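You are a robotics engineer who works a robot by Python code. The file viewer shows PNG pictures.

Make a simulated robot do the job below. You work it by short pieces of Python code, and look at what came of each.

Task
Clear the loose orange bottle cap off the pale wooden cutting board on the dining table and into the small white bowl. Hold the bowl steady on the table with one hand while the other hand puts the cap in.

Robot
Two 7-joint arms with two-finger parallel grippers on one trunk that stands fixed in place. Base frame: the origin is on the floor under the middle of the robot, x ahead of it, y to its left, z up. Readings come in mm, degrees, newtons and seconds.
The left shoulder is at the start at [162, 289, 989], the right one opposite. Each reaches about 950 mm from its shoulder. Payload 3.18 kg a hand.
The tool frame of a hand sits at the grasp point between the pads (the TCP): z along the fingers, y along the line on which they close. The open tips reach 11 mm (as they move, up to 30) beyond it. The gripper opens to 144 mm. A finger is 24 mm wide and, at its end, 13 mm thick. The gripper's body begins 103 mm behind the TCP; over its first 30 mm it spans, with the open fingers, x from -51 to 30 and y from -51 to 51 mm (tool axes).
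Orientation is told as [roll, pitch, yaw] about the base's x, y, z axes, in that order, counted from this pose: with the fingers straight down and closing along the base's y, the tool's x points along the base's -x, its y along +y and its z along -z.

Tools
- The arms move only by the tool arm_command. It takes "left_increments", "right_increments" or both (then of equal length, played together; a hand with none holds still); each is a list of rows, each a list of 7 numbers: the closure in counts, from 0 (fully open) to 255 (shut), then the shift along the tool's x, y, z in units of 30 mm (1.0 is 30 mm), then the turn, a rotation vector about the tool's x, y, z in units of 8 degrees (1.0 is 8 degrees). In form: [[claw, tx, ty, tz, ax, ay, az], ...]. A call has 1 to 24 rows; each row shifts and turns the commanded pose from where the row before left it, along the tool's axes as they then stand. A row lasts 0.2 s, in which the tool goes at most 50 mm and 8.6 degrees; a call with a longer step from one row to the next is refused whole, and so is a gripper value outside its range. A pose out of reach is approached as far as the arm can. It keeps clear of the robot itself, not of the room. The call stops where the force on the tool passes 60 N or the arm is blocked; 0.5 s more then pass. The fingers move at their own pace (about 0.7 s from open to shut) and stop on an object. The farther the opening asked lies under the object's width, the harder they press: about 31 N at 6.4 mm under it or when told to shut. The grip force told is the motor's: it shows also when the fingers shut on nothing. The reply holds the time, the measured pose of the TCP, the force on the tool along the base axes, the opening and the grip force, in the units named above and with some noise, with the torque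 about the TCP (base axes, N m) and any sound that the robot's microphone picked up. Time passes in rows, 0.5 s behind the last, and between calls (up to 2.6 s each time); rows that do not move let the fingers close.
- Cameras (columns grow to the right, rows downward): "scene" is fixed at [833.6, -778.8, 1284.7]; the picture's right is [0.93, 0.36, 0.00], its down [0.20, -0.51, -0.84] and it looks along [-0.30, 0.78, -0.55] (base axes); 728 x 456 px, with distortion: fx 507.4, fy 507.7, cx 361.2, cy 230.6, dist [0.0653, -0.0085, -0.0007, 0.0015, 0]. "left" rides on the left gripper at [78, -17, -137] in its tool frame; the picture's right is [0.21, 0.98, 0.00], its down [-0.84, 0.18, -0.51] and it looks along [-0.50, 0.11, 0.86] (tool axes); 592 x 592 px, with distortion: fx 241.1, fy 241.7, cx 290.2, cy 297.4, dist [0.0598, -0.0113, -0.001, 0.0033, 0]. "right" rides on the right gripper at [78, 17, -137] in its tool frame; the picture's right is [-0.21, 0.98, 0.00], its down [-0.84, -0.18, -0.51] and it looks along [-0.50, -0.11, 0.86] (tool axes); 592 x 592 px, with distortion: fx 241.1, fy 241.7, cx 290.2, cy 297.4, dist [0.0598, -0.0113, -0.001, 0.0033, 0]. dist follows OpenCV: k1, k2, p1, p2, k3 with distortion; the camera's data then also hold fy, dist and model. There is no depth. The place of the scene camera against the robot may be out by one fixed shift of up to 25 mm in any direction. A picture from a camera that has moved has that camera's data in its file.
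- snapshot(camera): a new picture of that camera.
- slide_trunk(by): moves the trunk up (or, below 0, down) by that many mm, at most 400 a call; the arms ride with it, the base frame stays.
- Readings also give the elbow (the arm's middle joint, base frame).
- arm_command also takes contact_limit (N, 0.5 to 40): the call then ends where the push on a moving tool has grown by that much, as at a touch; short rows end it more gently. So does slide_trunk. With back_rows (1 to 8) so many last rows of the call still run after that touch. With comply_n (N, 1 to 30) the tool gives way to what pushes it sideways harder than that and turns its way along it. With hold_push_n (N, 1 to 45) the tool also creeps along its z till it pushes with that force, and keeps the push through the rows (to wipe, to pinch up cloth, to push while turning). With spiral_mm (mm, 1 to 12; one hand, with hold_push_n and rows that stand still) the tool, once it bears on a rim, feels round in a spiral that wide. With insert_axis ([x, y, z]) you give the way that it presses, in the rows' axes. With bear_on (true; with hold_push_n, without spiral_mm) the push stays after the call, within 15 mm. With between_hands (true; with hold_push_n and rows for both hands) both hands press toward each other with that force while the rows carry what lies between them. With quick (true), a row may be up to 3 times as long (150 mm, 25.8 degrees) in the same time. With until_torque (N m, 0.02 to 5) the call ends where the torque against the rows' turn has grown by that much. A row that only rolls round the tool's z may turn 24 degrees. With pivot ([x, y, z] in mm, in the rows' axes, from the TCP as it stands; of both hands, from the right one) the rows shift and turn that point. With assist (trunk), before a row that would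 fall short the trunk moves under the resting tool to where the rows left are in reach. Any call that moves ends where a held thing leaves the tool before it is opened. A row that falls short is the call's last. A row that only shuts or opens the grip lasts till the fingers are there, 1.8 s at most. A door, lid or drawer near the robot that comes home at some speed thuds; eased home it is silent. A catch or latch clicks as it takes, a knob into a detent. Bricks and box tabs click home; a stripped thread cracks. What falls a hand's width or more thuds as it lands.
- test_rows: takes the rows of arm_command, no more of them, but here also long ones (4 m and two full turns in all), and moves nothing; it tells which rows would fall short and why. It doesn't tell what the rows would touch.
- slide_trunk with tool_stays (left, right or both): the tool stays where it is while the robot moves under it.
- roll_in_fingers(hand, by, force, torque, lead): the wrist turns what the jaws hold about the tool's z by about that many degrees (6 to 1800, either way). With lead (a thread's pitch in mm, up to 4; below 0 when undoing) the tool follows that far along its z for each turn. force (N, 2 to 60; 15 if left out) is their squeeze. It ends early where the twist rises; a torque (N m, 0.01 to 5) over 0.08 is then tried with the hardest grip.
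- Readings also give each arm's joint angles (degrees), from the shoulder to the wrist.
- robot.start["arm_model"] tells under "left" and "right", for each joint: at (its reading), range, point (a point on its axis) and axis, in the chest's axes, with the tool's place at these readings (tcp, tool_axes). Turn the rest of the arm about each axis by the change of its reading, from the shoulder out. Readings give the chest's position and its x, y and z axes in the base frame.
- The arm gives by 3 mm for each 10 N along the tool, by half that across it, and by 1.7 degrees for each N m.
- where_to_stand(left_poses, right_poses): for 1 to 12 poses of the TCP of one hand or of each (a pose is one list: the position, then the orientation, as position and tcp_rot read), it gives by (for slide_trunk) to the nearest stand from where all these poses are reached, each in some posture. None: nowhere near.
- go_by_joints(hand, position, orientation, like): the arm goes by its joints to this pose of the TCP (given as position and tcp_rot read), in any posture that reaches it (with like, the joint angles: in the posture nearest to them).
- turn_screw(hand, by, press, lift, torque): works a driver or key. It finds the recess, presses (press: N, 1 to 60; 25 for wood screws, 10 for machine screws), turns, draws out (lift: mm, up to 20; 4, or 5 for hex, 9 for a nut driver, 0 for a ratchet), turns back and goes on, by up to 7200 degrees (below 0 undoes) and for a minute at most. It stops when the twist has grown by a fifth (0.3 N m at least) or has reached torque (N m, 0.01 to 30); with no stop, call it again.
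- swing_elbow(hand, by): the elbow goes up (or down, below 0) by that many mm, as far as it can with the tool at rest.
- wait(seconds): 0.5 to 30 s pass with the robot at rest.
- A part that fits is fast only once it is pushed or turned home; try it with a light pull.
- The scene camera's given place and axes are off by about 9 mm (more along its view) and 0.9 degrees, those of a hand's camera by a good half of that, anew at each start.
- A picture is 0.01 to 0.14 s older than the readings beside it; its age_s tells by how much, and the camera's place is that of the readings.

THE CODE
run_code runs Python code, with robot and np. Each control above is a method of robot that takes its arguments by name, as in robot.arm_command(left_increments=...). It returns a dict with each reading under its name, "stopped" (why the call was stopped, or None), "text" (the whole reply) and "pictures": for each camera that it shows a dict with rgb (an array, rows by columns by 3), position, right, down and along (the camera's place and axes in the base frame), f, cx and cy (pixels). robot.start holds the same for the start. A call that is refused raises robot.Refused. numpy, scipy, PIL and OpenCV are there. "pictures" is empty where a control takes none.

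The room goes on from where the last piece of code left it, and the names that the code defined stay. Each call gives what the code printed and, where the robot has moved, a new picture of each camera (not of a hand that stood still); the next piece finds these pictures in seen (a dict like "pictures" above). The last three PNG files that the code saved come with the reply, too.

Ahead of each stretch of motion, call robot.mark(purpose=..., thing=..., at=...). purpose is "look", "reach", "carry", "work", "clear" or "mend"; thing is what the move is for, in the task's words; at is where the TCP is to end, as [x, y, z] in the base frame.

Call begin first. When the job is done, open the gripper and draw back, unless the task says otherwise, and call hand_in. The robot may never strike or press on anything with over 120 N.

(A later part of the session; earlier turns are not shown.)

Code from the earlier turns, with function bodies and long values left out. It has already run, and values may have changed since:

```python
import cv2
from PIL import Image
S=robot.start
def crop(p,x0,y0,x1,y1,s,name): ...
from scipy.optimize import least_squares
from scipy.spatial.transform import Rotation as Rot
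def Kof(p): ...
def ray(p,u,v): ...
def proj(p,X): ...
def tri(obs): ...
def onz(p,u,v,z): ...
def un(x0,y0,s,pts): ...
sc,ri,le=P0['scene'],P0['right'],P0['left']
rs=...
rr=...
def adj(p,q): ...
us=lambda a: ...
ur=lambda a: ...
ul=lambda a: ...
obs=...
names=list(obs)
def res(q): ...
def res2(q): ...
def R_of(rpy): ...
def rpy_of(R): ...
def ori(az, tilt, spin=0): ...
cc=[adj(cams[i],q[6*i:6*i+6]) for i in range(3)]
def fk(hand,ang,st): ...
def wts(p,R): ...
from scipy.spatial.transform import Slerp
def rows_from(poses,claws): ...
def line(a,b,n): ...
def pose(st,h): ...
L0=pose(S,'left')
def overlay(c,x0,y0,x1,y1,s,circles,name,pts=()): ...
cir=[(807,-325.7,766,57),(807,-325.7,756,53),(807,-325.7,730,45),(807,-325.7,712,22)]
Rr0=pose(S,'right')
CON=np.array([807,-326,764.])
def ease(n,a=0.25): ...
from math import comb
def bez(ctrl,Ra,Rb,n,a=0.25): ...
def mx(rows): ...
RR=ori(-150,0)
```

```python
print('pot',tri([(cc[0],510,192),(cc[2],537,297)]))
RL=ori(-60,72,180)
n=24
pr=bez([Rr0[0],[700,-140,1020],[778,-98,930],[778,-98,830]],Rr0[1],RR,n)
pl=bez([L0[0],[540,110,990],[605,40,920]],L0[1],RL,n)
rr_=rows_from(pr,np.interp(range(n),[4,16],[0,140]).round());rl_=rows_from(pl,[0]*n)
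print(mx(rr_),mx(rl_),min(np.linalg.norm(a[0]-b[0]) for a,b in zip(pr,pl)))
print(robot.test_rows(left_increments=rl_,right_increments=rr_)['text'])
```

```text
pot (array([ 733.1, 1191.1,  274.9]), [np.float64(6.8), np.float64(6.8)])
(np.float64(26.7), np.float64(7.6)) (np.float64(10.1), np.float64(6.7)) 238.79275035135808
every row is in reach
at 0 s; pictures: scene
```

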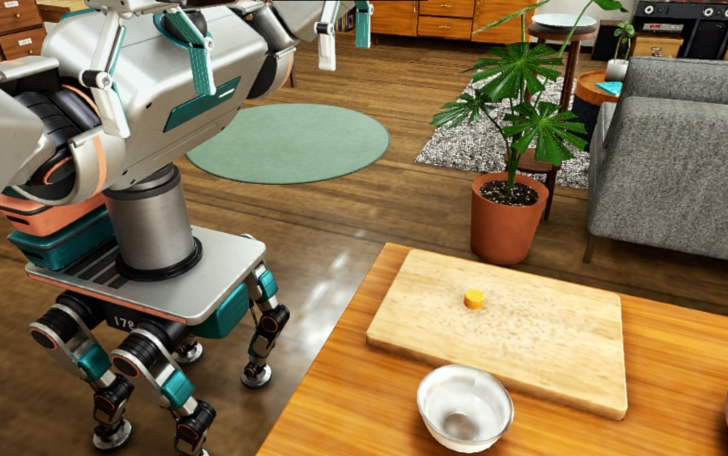

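```python
robot.mark(purpose="reach",thing="orange bottle cap",at=[778,-98,830])
st=robot.arm_command(left_increments=rl_,right_increments=rr_)
print(st['text']);cmdL=pl[-1];cmdR=pr[-1]
```

```text
time: 5.6
left_position: [606.6, 40.0, 920.3]
left_tcp_rot: [-0.5, 72.1, 119.3]
left_ft_force: [0.5, -0.7, 0.3]
left_torque: [0.03, 0.02, 0.02]
left_opening: 144.0
left_grasp_force: 0.0
left_joint angles: [90.4, 48.1, -51.2, 134.9, -134.9, 52.8, 9.0]
left_elbow: [391.5, 544.0, 863.3]
right_position: [777.2, -98.4, 828.4]
right_tcp_rot: [-0.3, 0.1, -149.9]
right_ft_force: [-0.3, 0.5, -0.5]
right_torque: [-0.01, 0.0, -0.01]
right_opening: 64.3
right_grasp_force: 0.1
right_joint angles: [126.7, 8.8, -79.4, 54.7, -137.9, 125.7, -28.6]
right_elbow: [524.3, -314.1, 1019.7]
left joints allow a turn about the tool's z of: [240.0, -210.0]
right joints allow a turn about the tool's z of: [210.0, -150.0]
trunk travel left (down, up): [-80.0, 289.0]
chest position: [145.4, 0.0, 1001.2]
chest axes: [[0.8357, 0.0, -0.5492], [0.0, 1.0, 0.0], [0.5492, 0.0, 0.8357]]
at 6 s; pictures: scene, right, left
```

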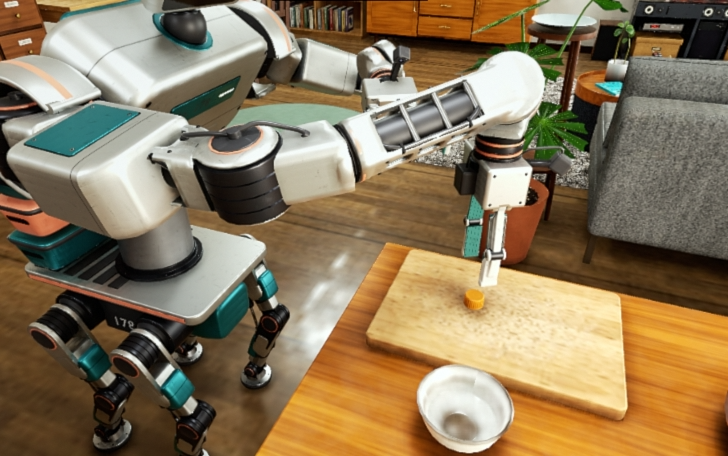

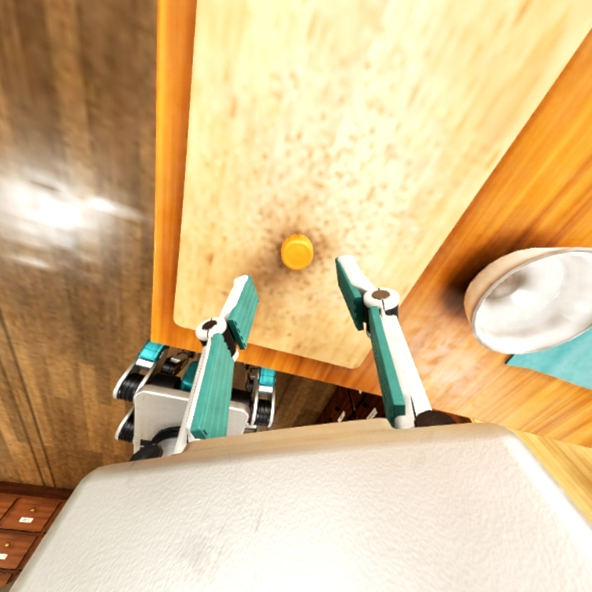

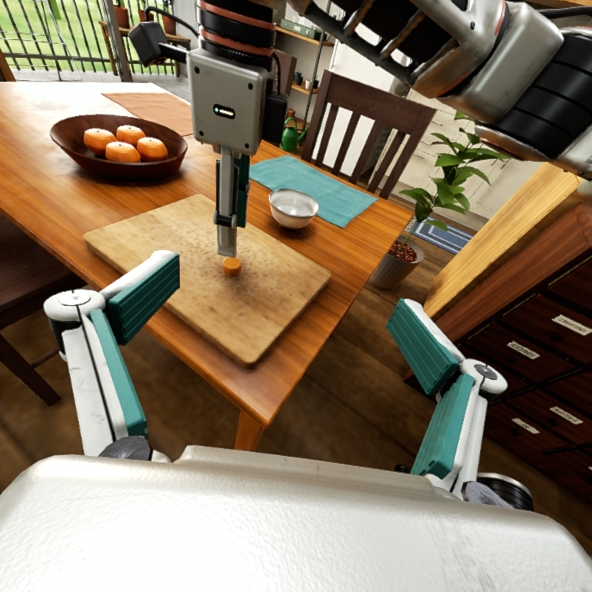

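```python
P1=dict(seen);st1=st
crop(P1['scene'],440,220,520,320,10,'a.png')
crop(P1['right'],220,220,380,340,7,'b.png')
crop(P1['left'],200,175,340,290,8,'c.png')
```

```text
at 6 s; pictures: a.png, b.png, c.png
```

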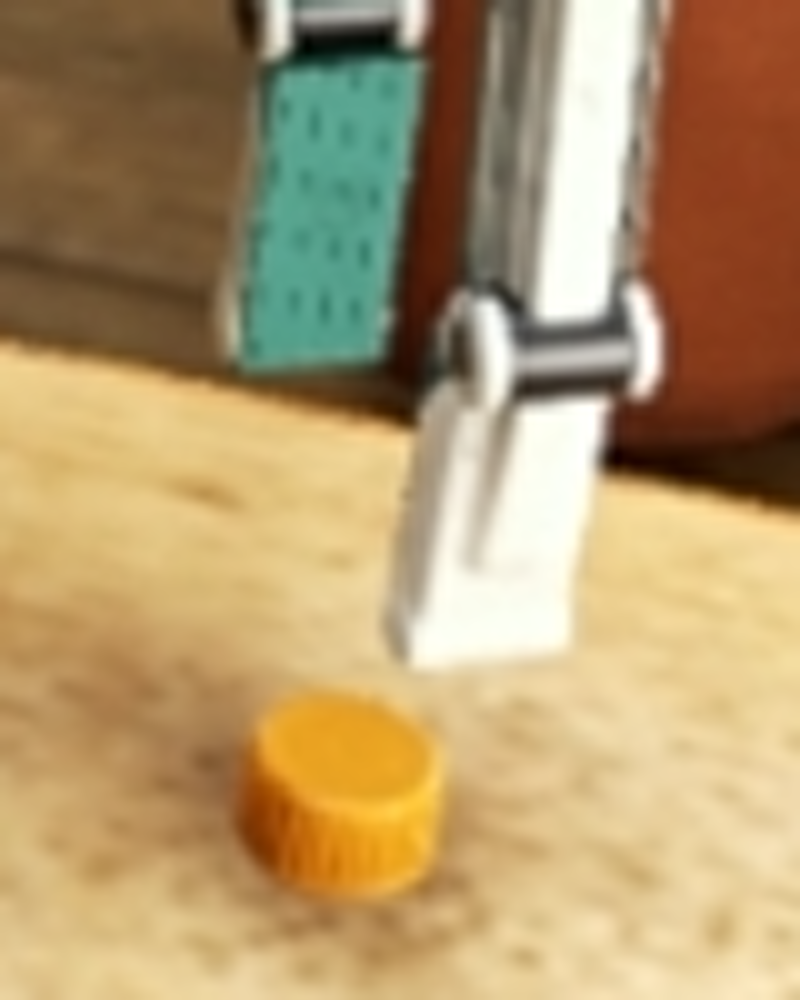

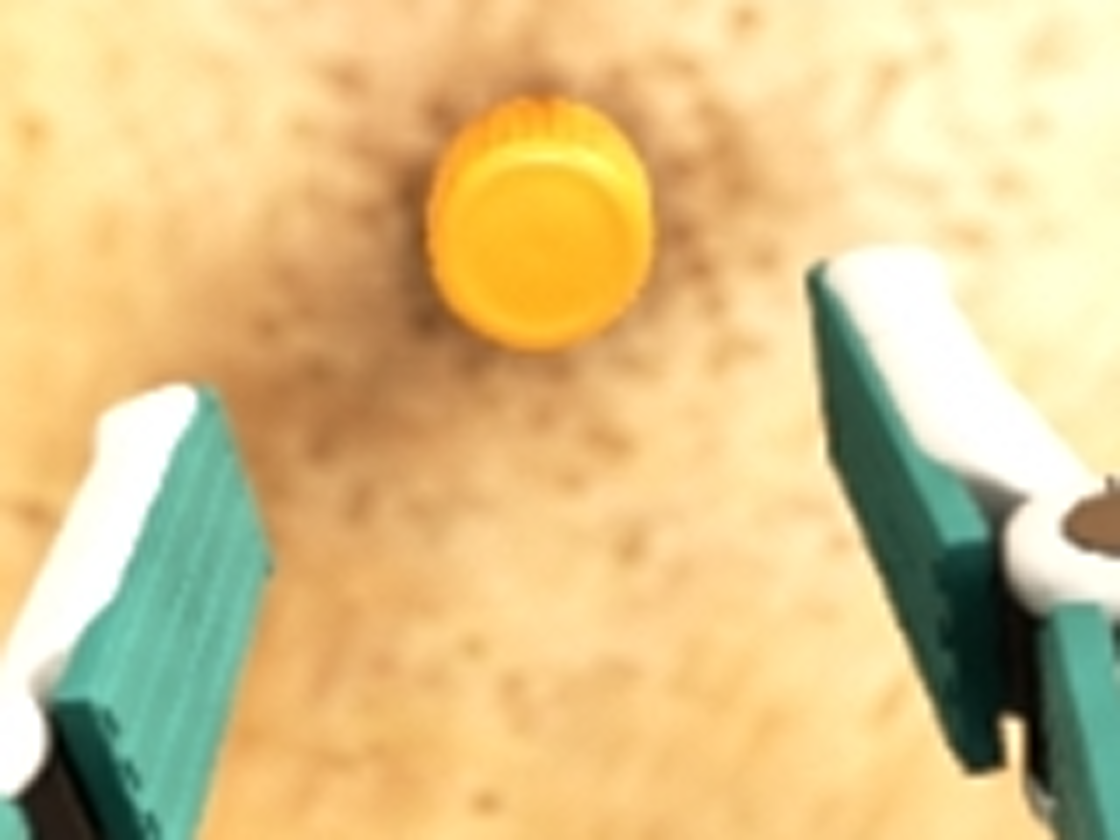

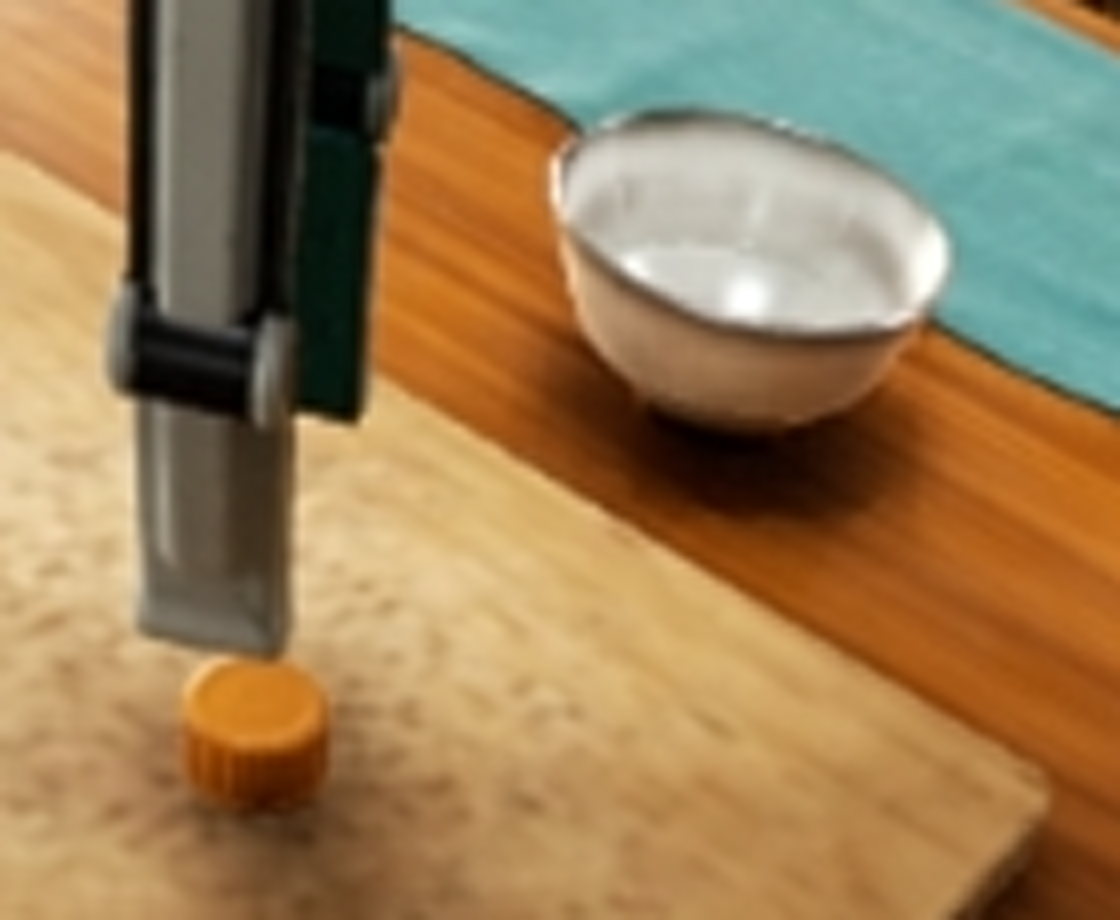

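```python
crop(P1['right'],452,230,592,380,7,'a.png')
crop(P1['right'],140,290,400,400,4,'b.png')
crop(P1['left'],70,180,430,440,3,'c.png')
```

```text
at 6 s; pictures: a.png, b.png, c.png
```

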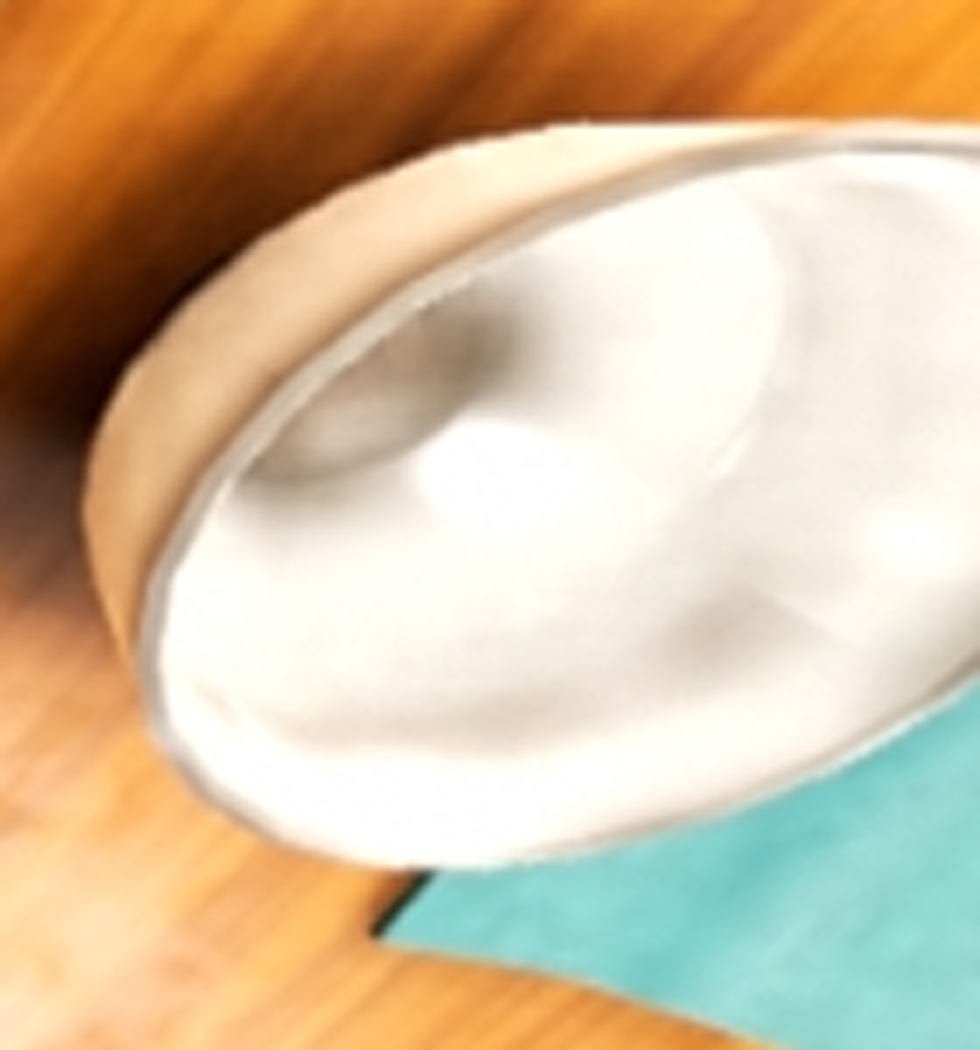

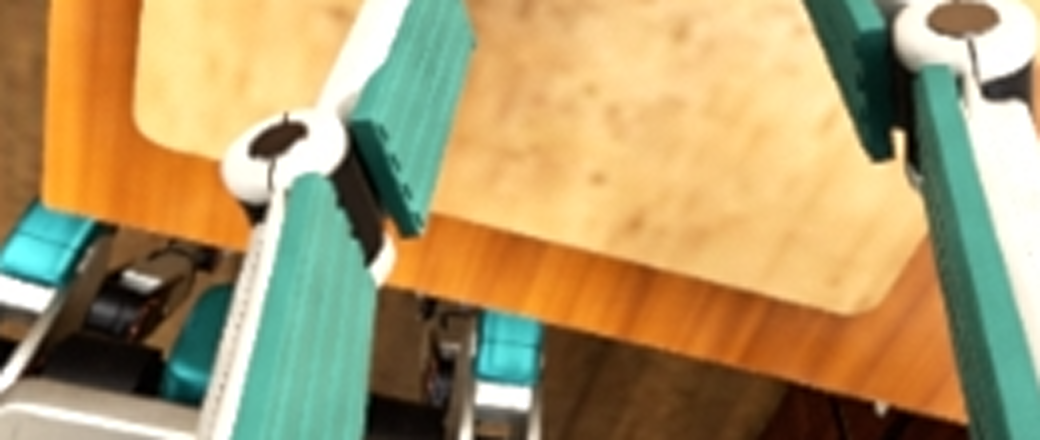

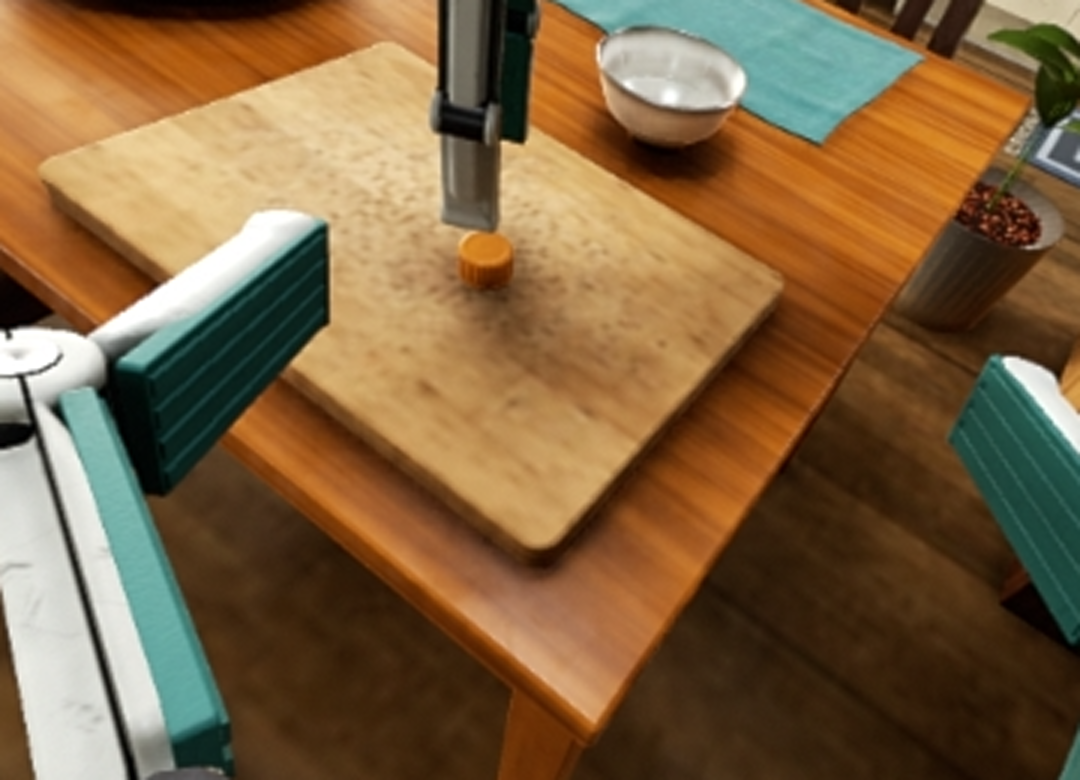

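```python
def adjc(p,q):
    M=np.c_[p['right'],p['down'],p['along']];M2=M@Rot.from_rotvec(np.radians(q[3:6])).as_matrix()
    r=dict(p);r['position']=p['position']+M@q[:3];r['right'],r['down'],r['along']=M2.T
    return r
pics={'s':sc,'r0':ri,'l0':le,'r1':P1['right'],'l1':P1['left']}
u1=lambda x0,y0,s,a:un(x0,y0,s,[a])[0]
PT={n:{['s','r0','l0'][i]:uv for i,uv in obs[n].items()} for n in names}
PT['cap'].update(s=u1(440,220,10,(346,750)),r1=u1(220,220,7,(540,249)),l1=u1(200,175,8,(256,703)))
PT['A'].update(r1=u1(140,290,4,(868,318)),l1=u1(70,180,3,(788,279)))
PT['B'].update(r1=u1(140,290,4,(133,141)),l1=u1(70,180,3,(540,556)))
PT['C'].update(l1=u1(70,180,3,(30,167)));PT['D'].update(l1=u1(70,180,3,(388,38)))
PT['T'].update(r1=u1(140,290,4,(42,206)),l1=u1(70,180,3,(594,727)))
PT['mat']={'r0':ur((405,309)),'r1':u1(452,230,7,(377,938)),'l1':u1(70,180,3,(821,143))}
RIM={'s':rs,'r0':rr,'r1':un(452,230,7,[(138,660),(170,540),(260,410),(400,290),(560,200),(720,148),(880,127),(180,775),(290,845),(430,870),(600,855),(760,802),(900,727)]),
'l1':un(200,175,8,[(551,180),(590,128),(690,108),(800,128),(900,185),(952,260),(915,328),(800,343),(680,318),(590,260)])}
# known: (pic, hand pose, x, y, tip group, uv, sigma)
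pR1=pose(st1,'right');pL1=pose(st1,'left');h=32.15
KN=[('s',L0,0,72,0,u1(40,0,3,(968,144)),1),('s',L0,0,-84,0,u1(40,0,3,(863,211)),1.5),('s',Rr0,0,72,0,u1(40,0,3,(488,282)),1),('s',Rr0,0,-84,0,u1(40,0,3,(220,404)),1.5),
('s',pR1,0,-h,1,u1(440,220,10,(313,368)),.6),('s',pR1,0,h+12,1,u1(440,220,10,(490,662)),1),
('r1',pR1,11,-h,1,u1(220,220,7,(213,390)),1),('r1',pR1,-11,-h,1,u1(220,220,7,(274,568)),1),('r1',pR1,11,h,1,u1(220,220,7,(806,272)),1),('r1',pR1,-11,h,1,u1(220,220,7,(828,458)),1),
('l1',pR1,0,-h-12,1,u1(200,175,8,(212,647)),1),('l1',pR1,-11,h,1,u1(200,175,8,(360,424)),.7),
('l1',pL1,11,-72,0,u1(70,180,3,(328,224)),1),('l1',pL1,-11,-72,0,u1(70,180,3,(329,321)),1),('l1',pL1,11,72,0,u1(70,180,3,(991,357)),1),('l1',pL1,-11,72,0,u1(70,180,3,(948,439)),1)]
def bundle(tips0):
    pn=[k for k in pics if k!='s'];nm=list(PT);nt=len(tips0)
    X0=np.array([tri([(pics[k],*uv) for k,uv in PT[n].items()])[0] for n in nm])
    def unpack(q):
        m={'s':q[:6],'r':q[6:12],'l':q[12:18]};e=q[22+nt:22+nt+6*len(pn)].reshape(-1,6)
        C={'s':adjc(sc,m['s'])};C.update({k:adjc(pics[k],m[k[0]]+e[i]) for i,k in enumerate(pn)})
        return m,e,C,q[18:22],q[22:22+nt],q[22+nt+6*len(pn):].reshape(-1,3)
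    def f(q):
        m,e,C,b,tp,X=unpack(q);r=[]
        for k,(p,R),x,y,g,uv,s in KN: r+=list((proj(C[k],p+R@[x,y,tp[g]])[0]-uv)/s)
        for n,x in zip(nm,X):
            for k,uv in PT[n].items(): r+=list((proj(C[k],x)[0]-uv)/(0.35 if n=='cap' else 1.2))
        for k,pts in RIM.items():
            for u,v in pts: r.append((np.hypot(*(onz(C[k],u,v,b[2])[:2]-b[:2]))-b[3])/1.8)
        r+=list(m['s'][:3]/14)+list(m['s'][3:]/.6)
        for k in'rl': r+=list(m[k][:3]/3)+list(m[k][3:]/.35)
        r+=list(e[:,:3].ravel()/.7)+list(e[:,3:].ravel()/.12)+list((X[:4,2]-X[:4,2].mean())/.7)+list((tp-tips0)/np.r_[1,[3]*(nt-1)])
        return r
    o=least_squares(f,np.r_[np.zeros(18),807,-326,766,57,tips0,np.zeros(6*len(pn)),X0.ravel()])
    m,e,C,b,tp,X=unpack(o.x)
    print({k:v.round(2).tolist() for k,v in m.items()});print('rim',b.round(1),'tips',tp.round(1));print(dict(zip(nm,X.round(1).tolist())));print('rms',np.sqrt(np.mean(o.fun**2)).round(2),np.abs(o.fun).max().round(1),o.fun[:2*len(KN)].round(1))
    return m,C,b,tp,dict(zip(nm,X))
mnt,C,rim,tips,XX=bundle(np.array([11,27.]))
c=XX['cap'];cir=[(c[0],c[1],c[2]-.5,15),(c[0],c[1],c[2]-17,15.5)]
overlay(dict(C['s'],rgb=P1['scene']['rgb']),455,280,495,320,16,cir,'a.png');overlay(C['r1'],270,225,325,280,12,cir,'b.png')
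overlay(C['l1'],200,175,340,290,8,cir+[tuple(rim),(rim[0],rim[1],XX['T'][2],25)],'c.png')
```

```text
{'s': [7.0, -6.57, 17.75, 0.37, 0.24, -0.51], 'r': [-1.52, -1.75, -4.83, -0.23, -0.37, 0.06], 'l': [-0.5, -4.61, 6.28, -0.5, -0.11, -0.37]}
rim [ 805.6 -327.2  768.8   57.2] tips [ 9.9 27.1]
{'A': [642.0, -231.8, 731.6], 'B': [641.5, 12.9, 731.4], 'C': [997.0, 13.5, 731.6], 'D': [998.5, -234.5, 731.5], 'T': [582.6, 47.4, 709.1], 'cap': [778.9, -99.8, 749.5], 'mat': [703.4, -426.9, 713.0]}
rms 0.62 2.1 [-0.3 -0.5 -0.7 -0.4  0.2 -0.3  0.2  0.7 -0.2 -0.4 -0.6  0.3  0.5  0.7
 -0.2 -0.5  0.4  0.6  0.6  0.4 -0.1  1.1 -0.8  0.2 -0.3  0.5  0.1 -0.6
 -0.6  0.3 -0.1 -1.4]
at 6 s; pictures: a.png, b.png, c.png
```

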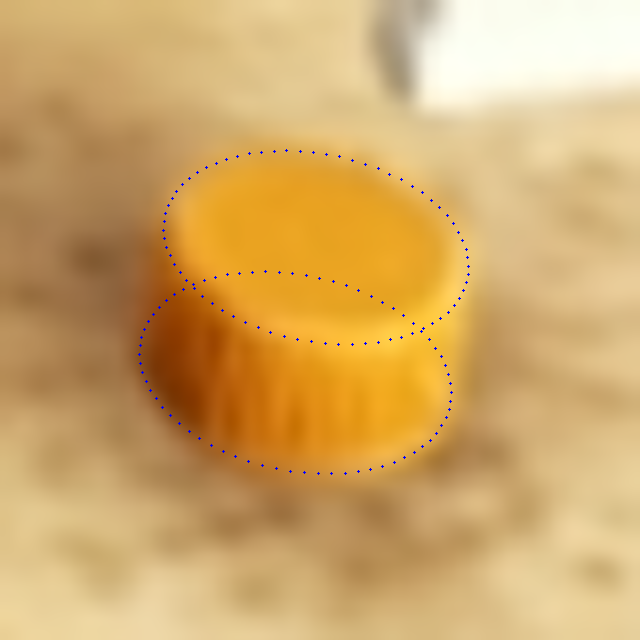

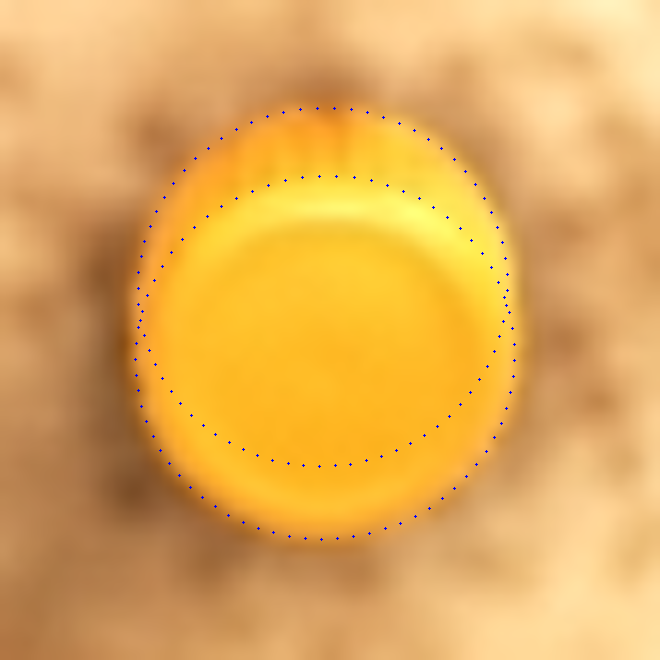

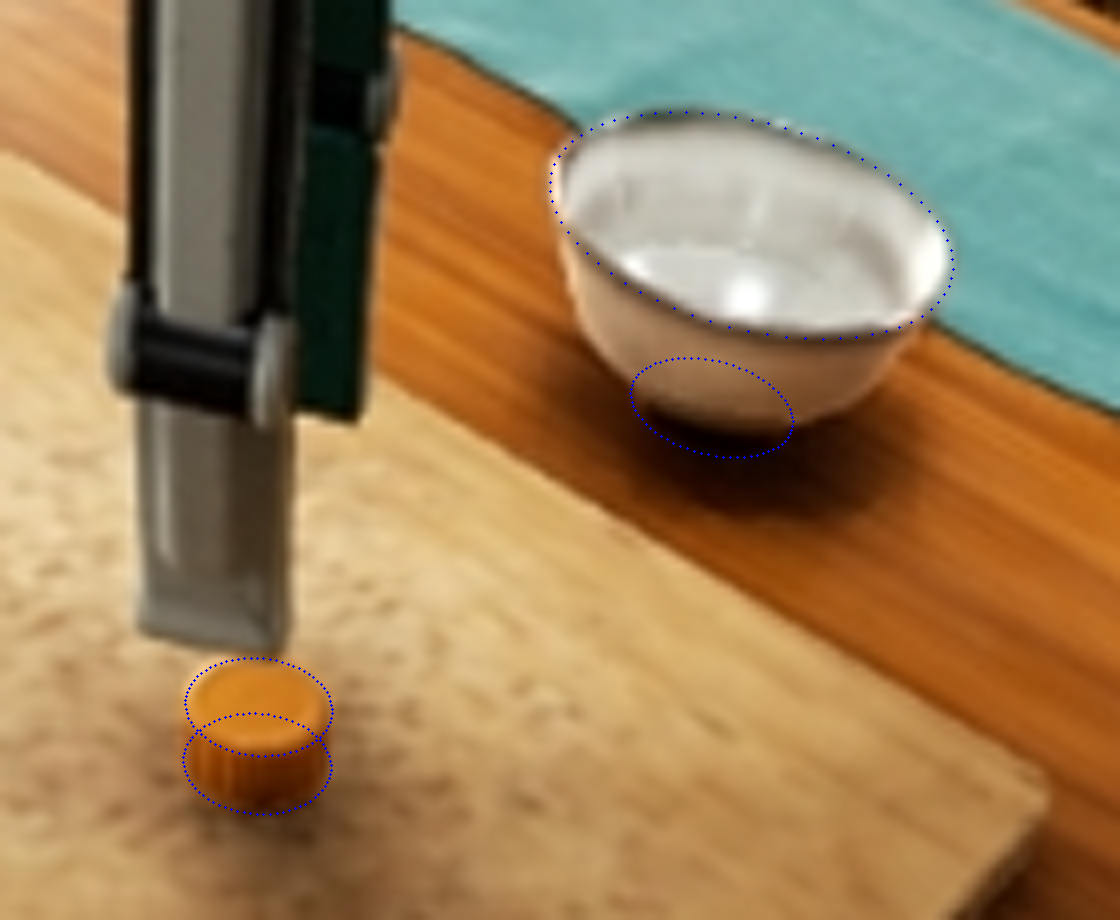

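```python
robot.mark(purpose="reach",thing="orange bottle cap",at=[779,-100,767])
p0=pose(st,'right')[0]
ps=bez([p0,[778.9,-99.8,767.3]],RR,RR,5);ps+=[ps[-1]]*2
st=robot.arm_command(right_increments=rows_from(ps,[150,160,168,168,168,207,207]))
print(st['text'])
```

```text
time: 7.7
left_position: [606.3, 39.8, 920.8]
left_tcp_rot: [-0.6, 72.1, 119.2]
left_ft_force: [-0.1, -1.1, -0.3]
left_mean force: [-0.37, -0.24, -0.18]
left_torque: [0.0, 0.0, 0.01]
left_opening: 144.0
left_grasp_force: 0.1
left_joint angles: [90.4, 48.1, -51.2, 134.9, -134.9, 52.8, 9.0]
left_elbow: [393.0, 544.0, 865.5]
right_position: [782.4, -99.4, 768.7]
right_tcp_rot: [-0.2, 0.1, -150.0]
right_ft_force: [-0.3, 0.9, -0.7]
right_mean force: [-0.08, 0.09, -0.16]
right_torque: [-0.04, 0.01, 0.0]
right_opening: 31.3
right_grasp_force: 18.2
right_joint angles: [120.9, 9.6, -79.2, 56.1, -138.6, 120.0, -25.2]
right_elbow: [526.4, -319.6, 978.5]
right joints allow a turn about the tool's z of: [200.0, -150.0]
trunk travel left (down, up): [-80.0, 289.0]
chest position: [145.3, 0.0, 1001.3]
chest axes: [[0.8359, 0.0, -0.5489], [0.0, 1.0, 0.0], [0.5489, 0.0, 0.8359]]
at 8 s; pictures: scene, right
```

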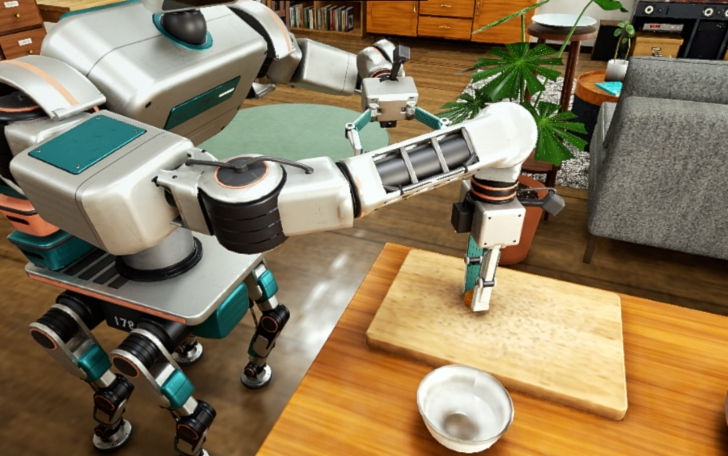

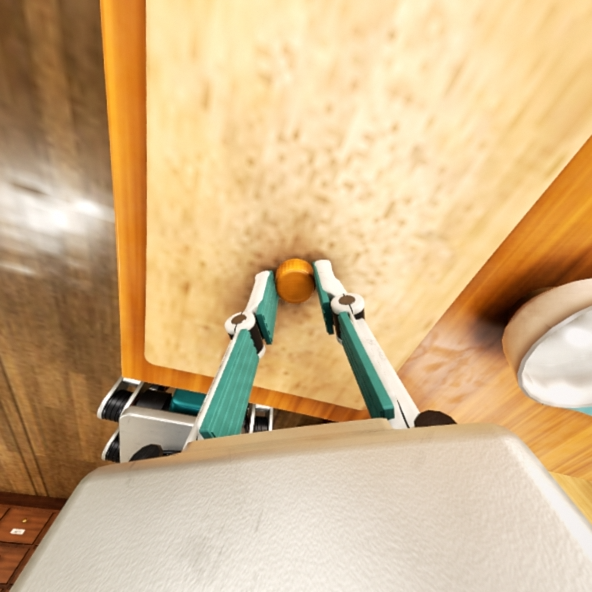

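```python
st2=st;P2=dict(seen);P2['left']=robot.snapshot(camera='left')['pictures']['left']
crop(P2['scene'],445,260,515,325,10,'a.png');crop(P2['right'],245,240,350,330,8,'b.png');crop(P2['left'],200,230,270,295,10,'c.png')
CON=np.array([805.6,-327.2,767]);zL=RL[:,2]
pr=bez([pose(st,'right')[0],[782,-99,890],[795,-200,890],[808,-327,890]],RR,RR,12);pr+=[pr[-1]]*4
pl=bez([pose(st,'left')[0],CON-zL*230,CON-zL*55],RL,RL,14);pl=[pl[0]]*2+pl
def cloud(ps,op,sg):
    g=lambda xs,ys,zs:np.array(np.meshgrid(xs,ys,zs)).reshape(3,-1).T
    Q=np.r_[g([-15,15],[-op/2-22,-op/2,op/2,op/2+22],np.linspace(-70,36,8)),g(np.linspace(-51,30,6),np.linspace(-51,51,7),np.linspace(-300,-103,12)),g([55,80,105],sg*17+np.array([-25,0,25]),[-175,-150,-122])]
    return ps[0]+Q@ps[1].T
from scipy.spatial.distance import cdist
print([round(cdist(cloud(a,31,1),cloud(b,144,-1)).min()) for a,b in zip(pr,pl)])
print('final',[round(cdist(cloud((np.array([808,-327,z]),RR),31,1),cloud((CON-zL*9,RL),114,-1)).min()) for z in(890,850,800,755)])
rr_=rows_from(pr,[207]*16);rl_=rows_from(pl,[0]*16);print(mx(rr_),mx(rl_))
for back in(5,9):
    ex=rows_from(line(pl[-1],(CON-zL*back,RL),3),[0]*3)+[[0,0,0,0,0,0,0]]*5
    er=[[207,0,0,0,0,0,0]]*3+rows_from(line(pr[-1],(np.array([808,-327,755.]),RR),5),[207]*5)
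    print(robot.test_rows(left_increments=rl_+ex,right_increments=rr_+er)['text'])
```

```text
[119, 119, 121, 121, 124, 126, 120, 116, 114, 113, 113, 107, 93, 80, 79, 79, 79]
final [56, 44, 40, 40]
(np.float64(30.5), np.float64(0.0)) (np.float64(34.1), np.float64(0.0))
every row is in reach
every row is in reach
at 8 s; pictures: scene, a.png, b.png, c.png
```

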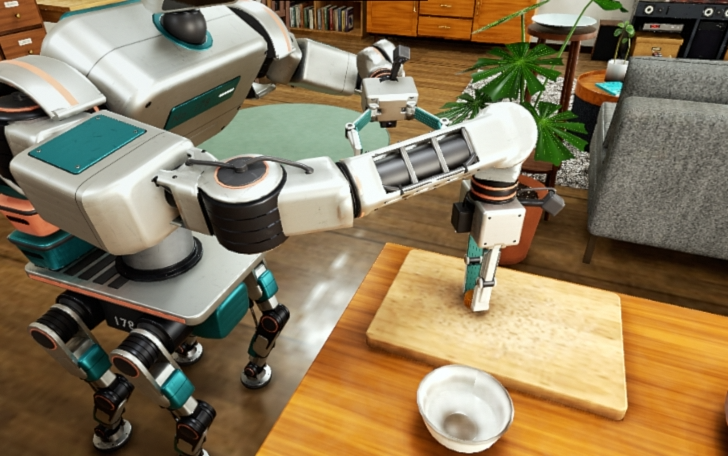

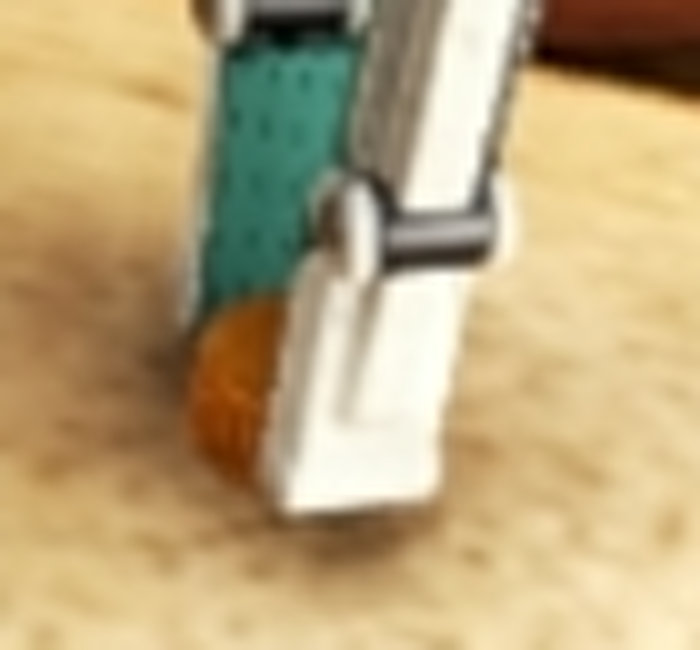

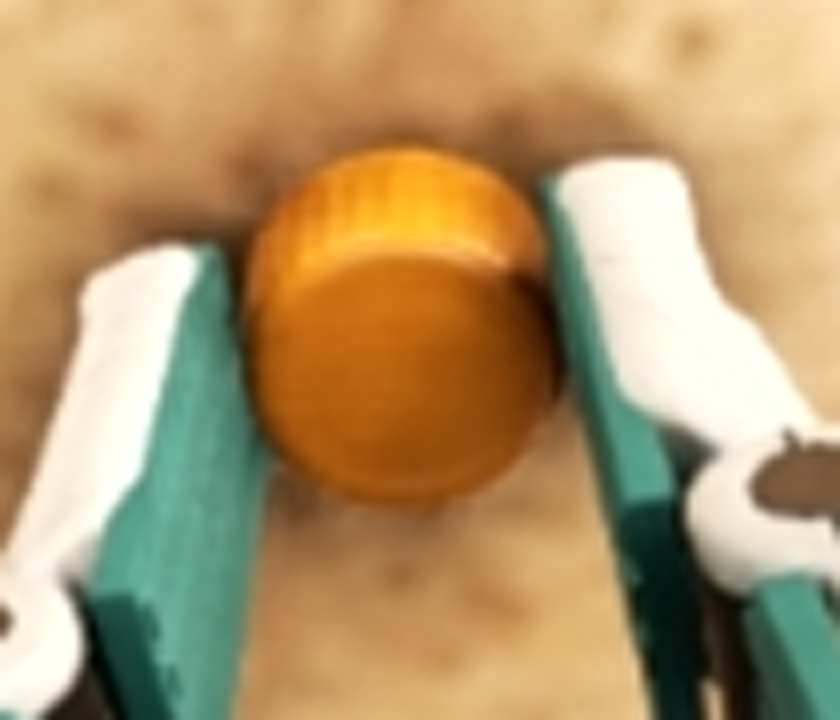

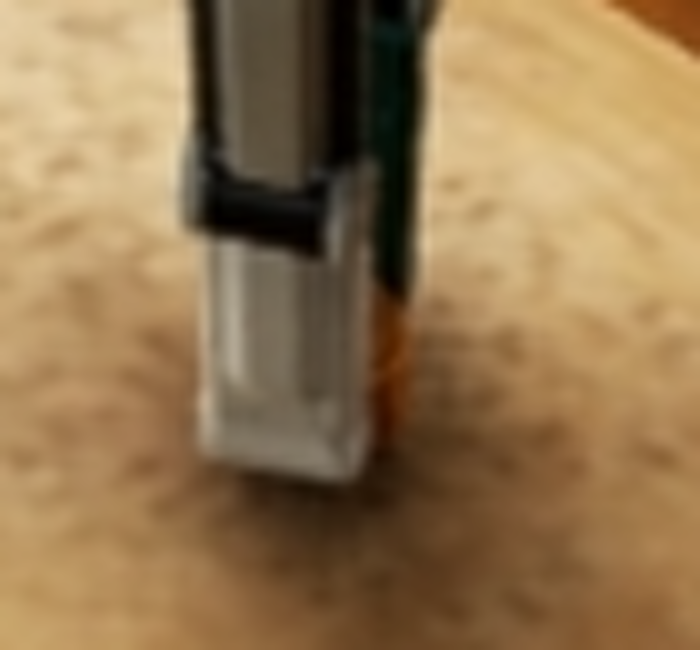

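```python
robot.mark(purpose="carry",thing="orange bottle cap",at=[808,-327,890])
st=robot.arm_command(left_increments=rl_,right_increments=rr_)
print(st['text'],pl[-1][0])
```

```text
time: 11.5
left_position: [776.9, -281.6, 782.4]
left_tcp_rot: [-0.3, 72.0, 119.7]
left_ft_force: [0.5, -0.1, 0.2]
left_torque: [0.02, -0.01, -0.01]
left_opening: 144.0
left_grasp_force: 0.1
left_joint angles: [95.1, -7.7, -67.2, 63.7, -141.0, 30.9, -2.0]
left_elbow: [479.6, 212.4, 828.2]
right_position: [805.3, -326.7, 890.2]
right_tcp_rot: [0.2, 0.2, -149.9]
right_ft_force: [-0.4, 0.2, -0.1]
right_torque: [-0.01, 0.01, -0.02]
right_opening: 31.3
right_grasp_force: 17.9
right_joint angles: [136.1, 27.3, -88.0, 50.1, -133.0, 129.2, -53.3]
right_elbow: [491.7, -427.9, 1065.5]
left joints allow a turn about the tool's z of: [240.0, -70.0]
right joints allow a turn about the tool's z of: [240.0, -120.0]
trunk travel left (down, up): [-80.0, 289.0]
chest position: [145.6, -0.1, 1000.9]
chest axes: [[0.8337, -0.0001, -0.5522], [0.0001, 1.0, 0.0], [0.5522, 0.0, 0.8337]] [ 779.4459458  -281.8998493   783.99593469]
at 11 s; pictures: scene, right, left
```

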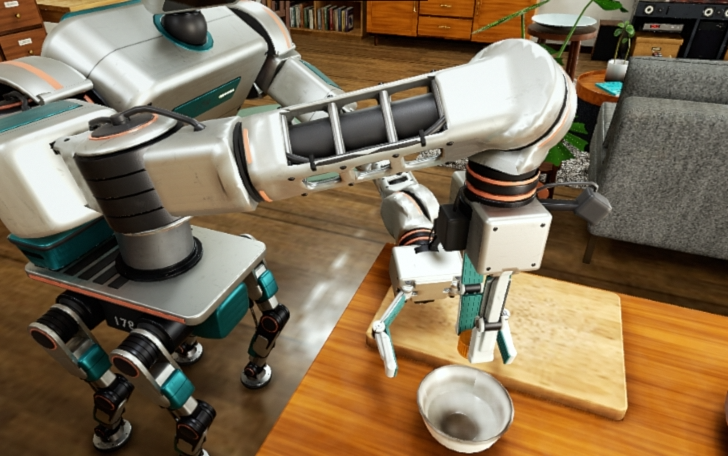

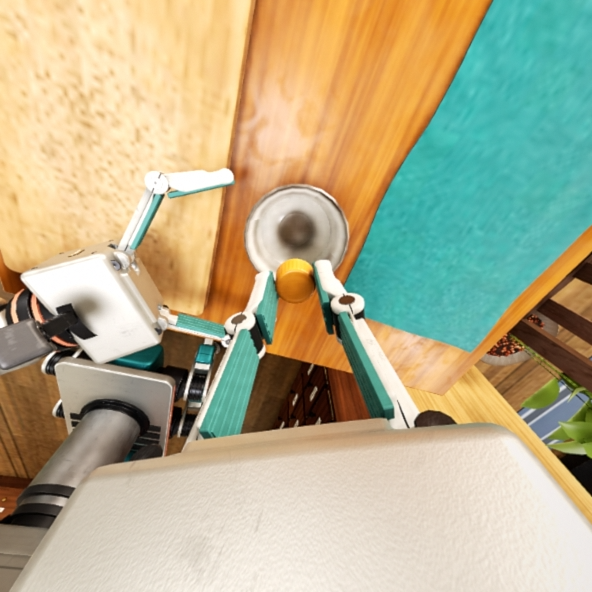

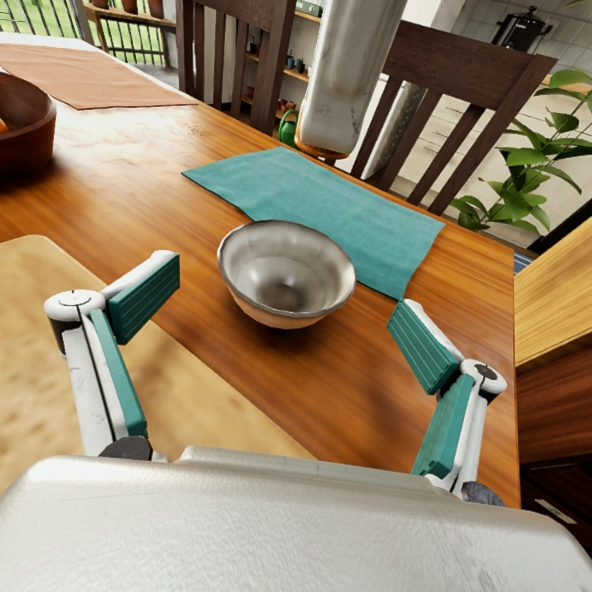

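```python
P3=dict(seen);st3=st
cR=adjc(P3['right'],mnt['r']);cL=adjc(P3['left'],mnt['l']);cS=adjc(P3['scene'],mnt['s'])
pL3=pose(st,'left');tp=[pL3[0]+pL3[1]@[x,y,10] for x in(-11,11) for y in(-72,72)]
cir=[tuple(rim),(rim[0],rim[1],718,20),(rim[0],rim[1],733,41)]
overlay(cR,190,160,360,300,7,cir,'a.png',tp);overlay(cL,205,205,370,340,7,cir,'b.png',tp);overlay(cS,370,320,530,456,7,cir,'c.png',tp)
```

```text
at 11 s; pictures: a.png, b.png, c.png
```

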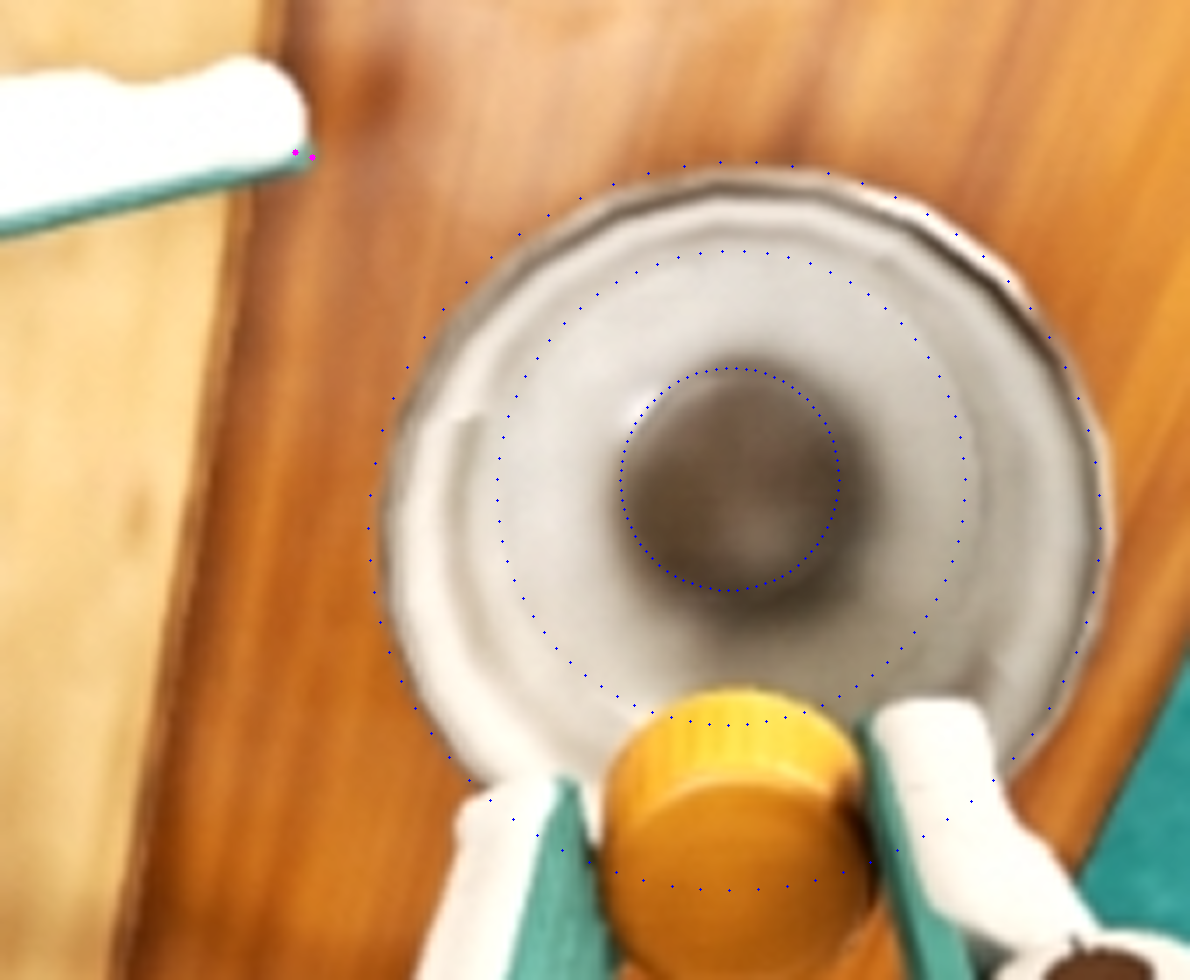

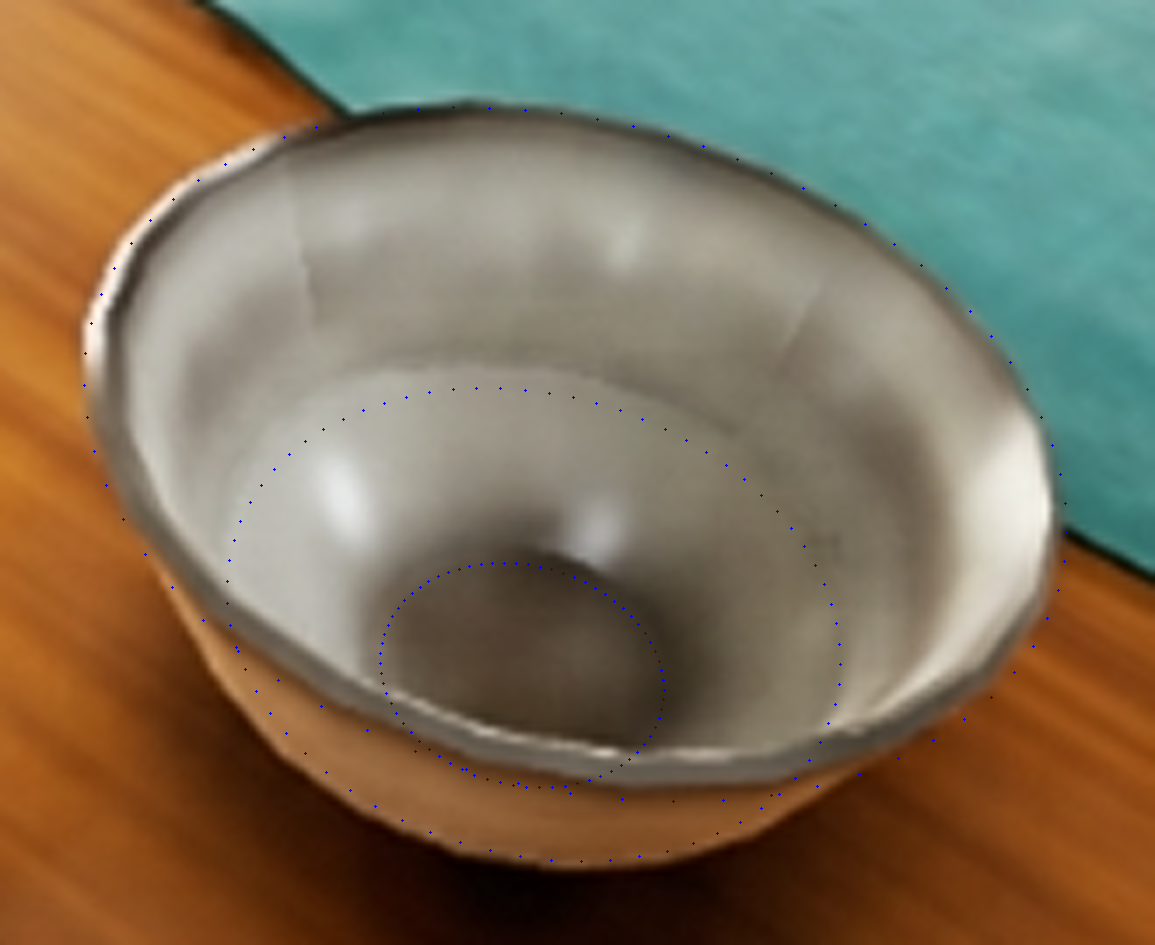

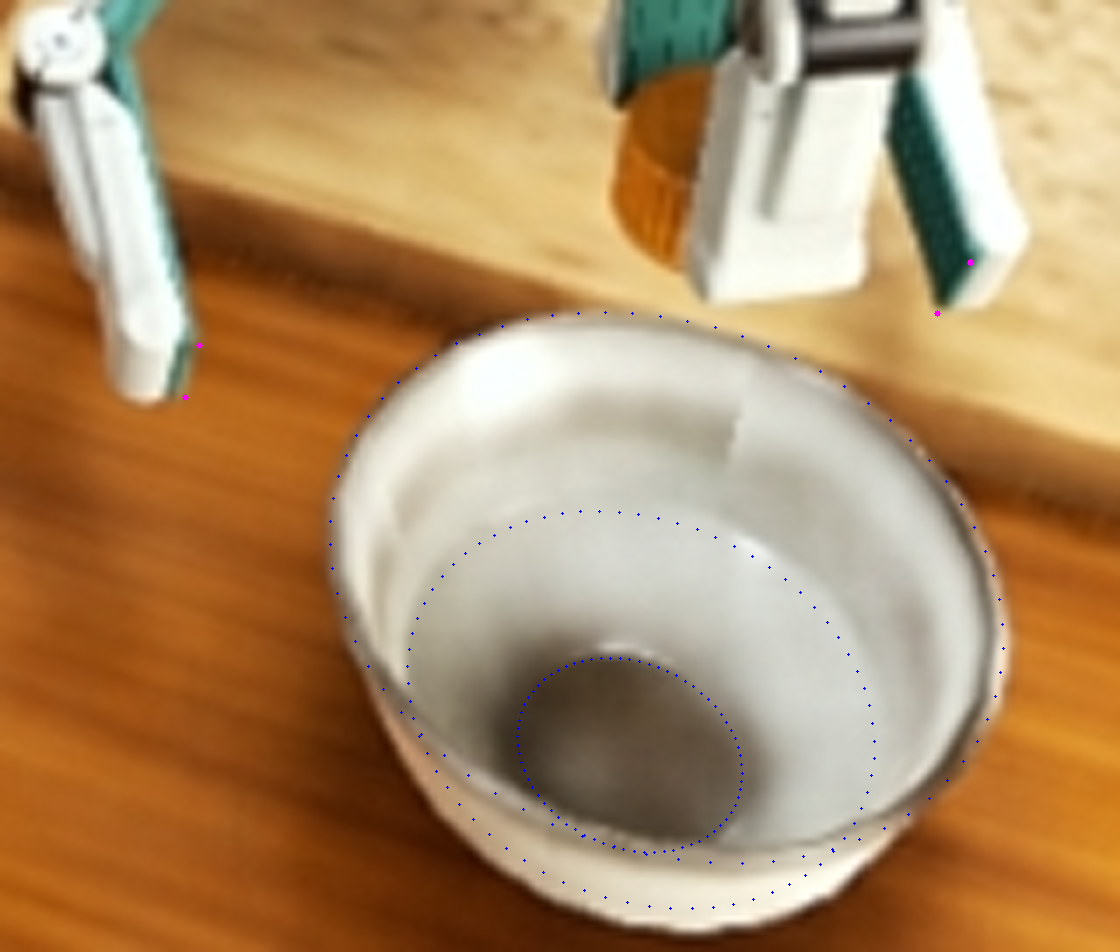

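```python
CON=np.array([806.2,-328.4,768]);tgt=CON-zL*9
ps=bez([pose(st,'left')[0],tgt],RL,RL,5);ps+=[ps[-1]]*2
rl_=rows_from(ps,[0,8,16,24,32,50,62])
t=robot.test_rows(left_increments=rl_)['text'];print(t)
if 'every row' in t:
    robot.mark(purpose="reach",thing="small white bowl",at=[float(x) for x in tgt.round()])
    st=robot.arm_command(left_increments=rl_);print(st['text'],tgt)
```

```text
every row is in reach
time: 13.9
left_position: [802.6, -320.4, 771.8]
left_tcp_rot: [0.0, 72.1, 120.2]
left_ft_force: [0.6, 0.7, 0.7]
left_mean force: [-0.15, -0.23, 0.3]
left_torque: [0.02, -0.02, 0.02]
left_opening: 114.0
left_grasp_force: 20.0
left_joint angles: [99.1, -17.5, -68.6, 43.5, -122.0, 22.6, -16.5]
left_elbow: [473.1, 151.6, 861.2]
right_position: [805.2, -326.7, 890.4]
right_tcp_rot: [0.2, 0.2, -149.9]
right_ft_force: [0.1, 0.1, 0.9]
right_mean force: [0.0, -0.11, 0.14]
right_torque: [-0.02, -0.01, 0.0]
right_opening: 31.3
right_grasp_force: 18.3
right_joint angles: [136.1, 27.3, -88.0, 50.1, -133.0, 129.2, -53.3]
right_elbow: [491.7, -427.9, 1065.5]
left joints allow a turn about the tool's z of: [40.0, -10.0]
trunk travel left (down, up): [-80.0, 289.0]
chest position: [145.4, -0.1, 1000.9]
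chest axes: [[0.8338, 0.0, -0.552], [0.0, 1.0, 0.0], [0.552, 0.0, 0.8338]] [ 801.92024568 -320.98724807  770.78115295]
at 14 s; pictures: scene, left
```

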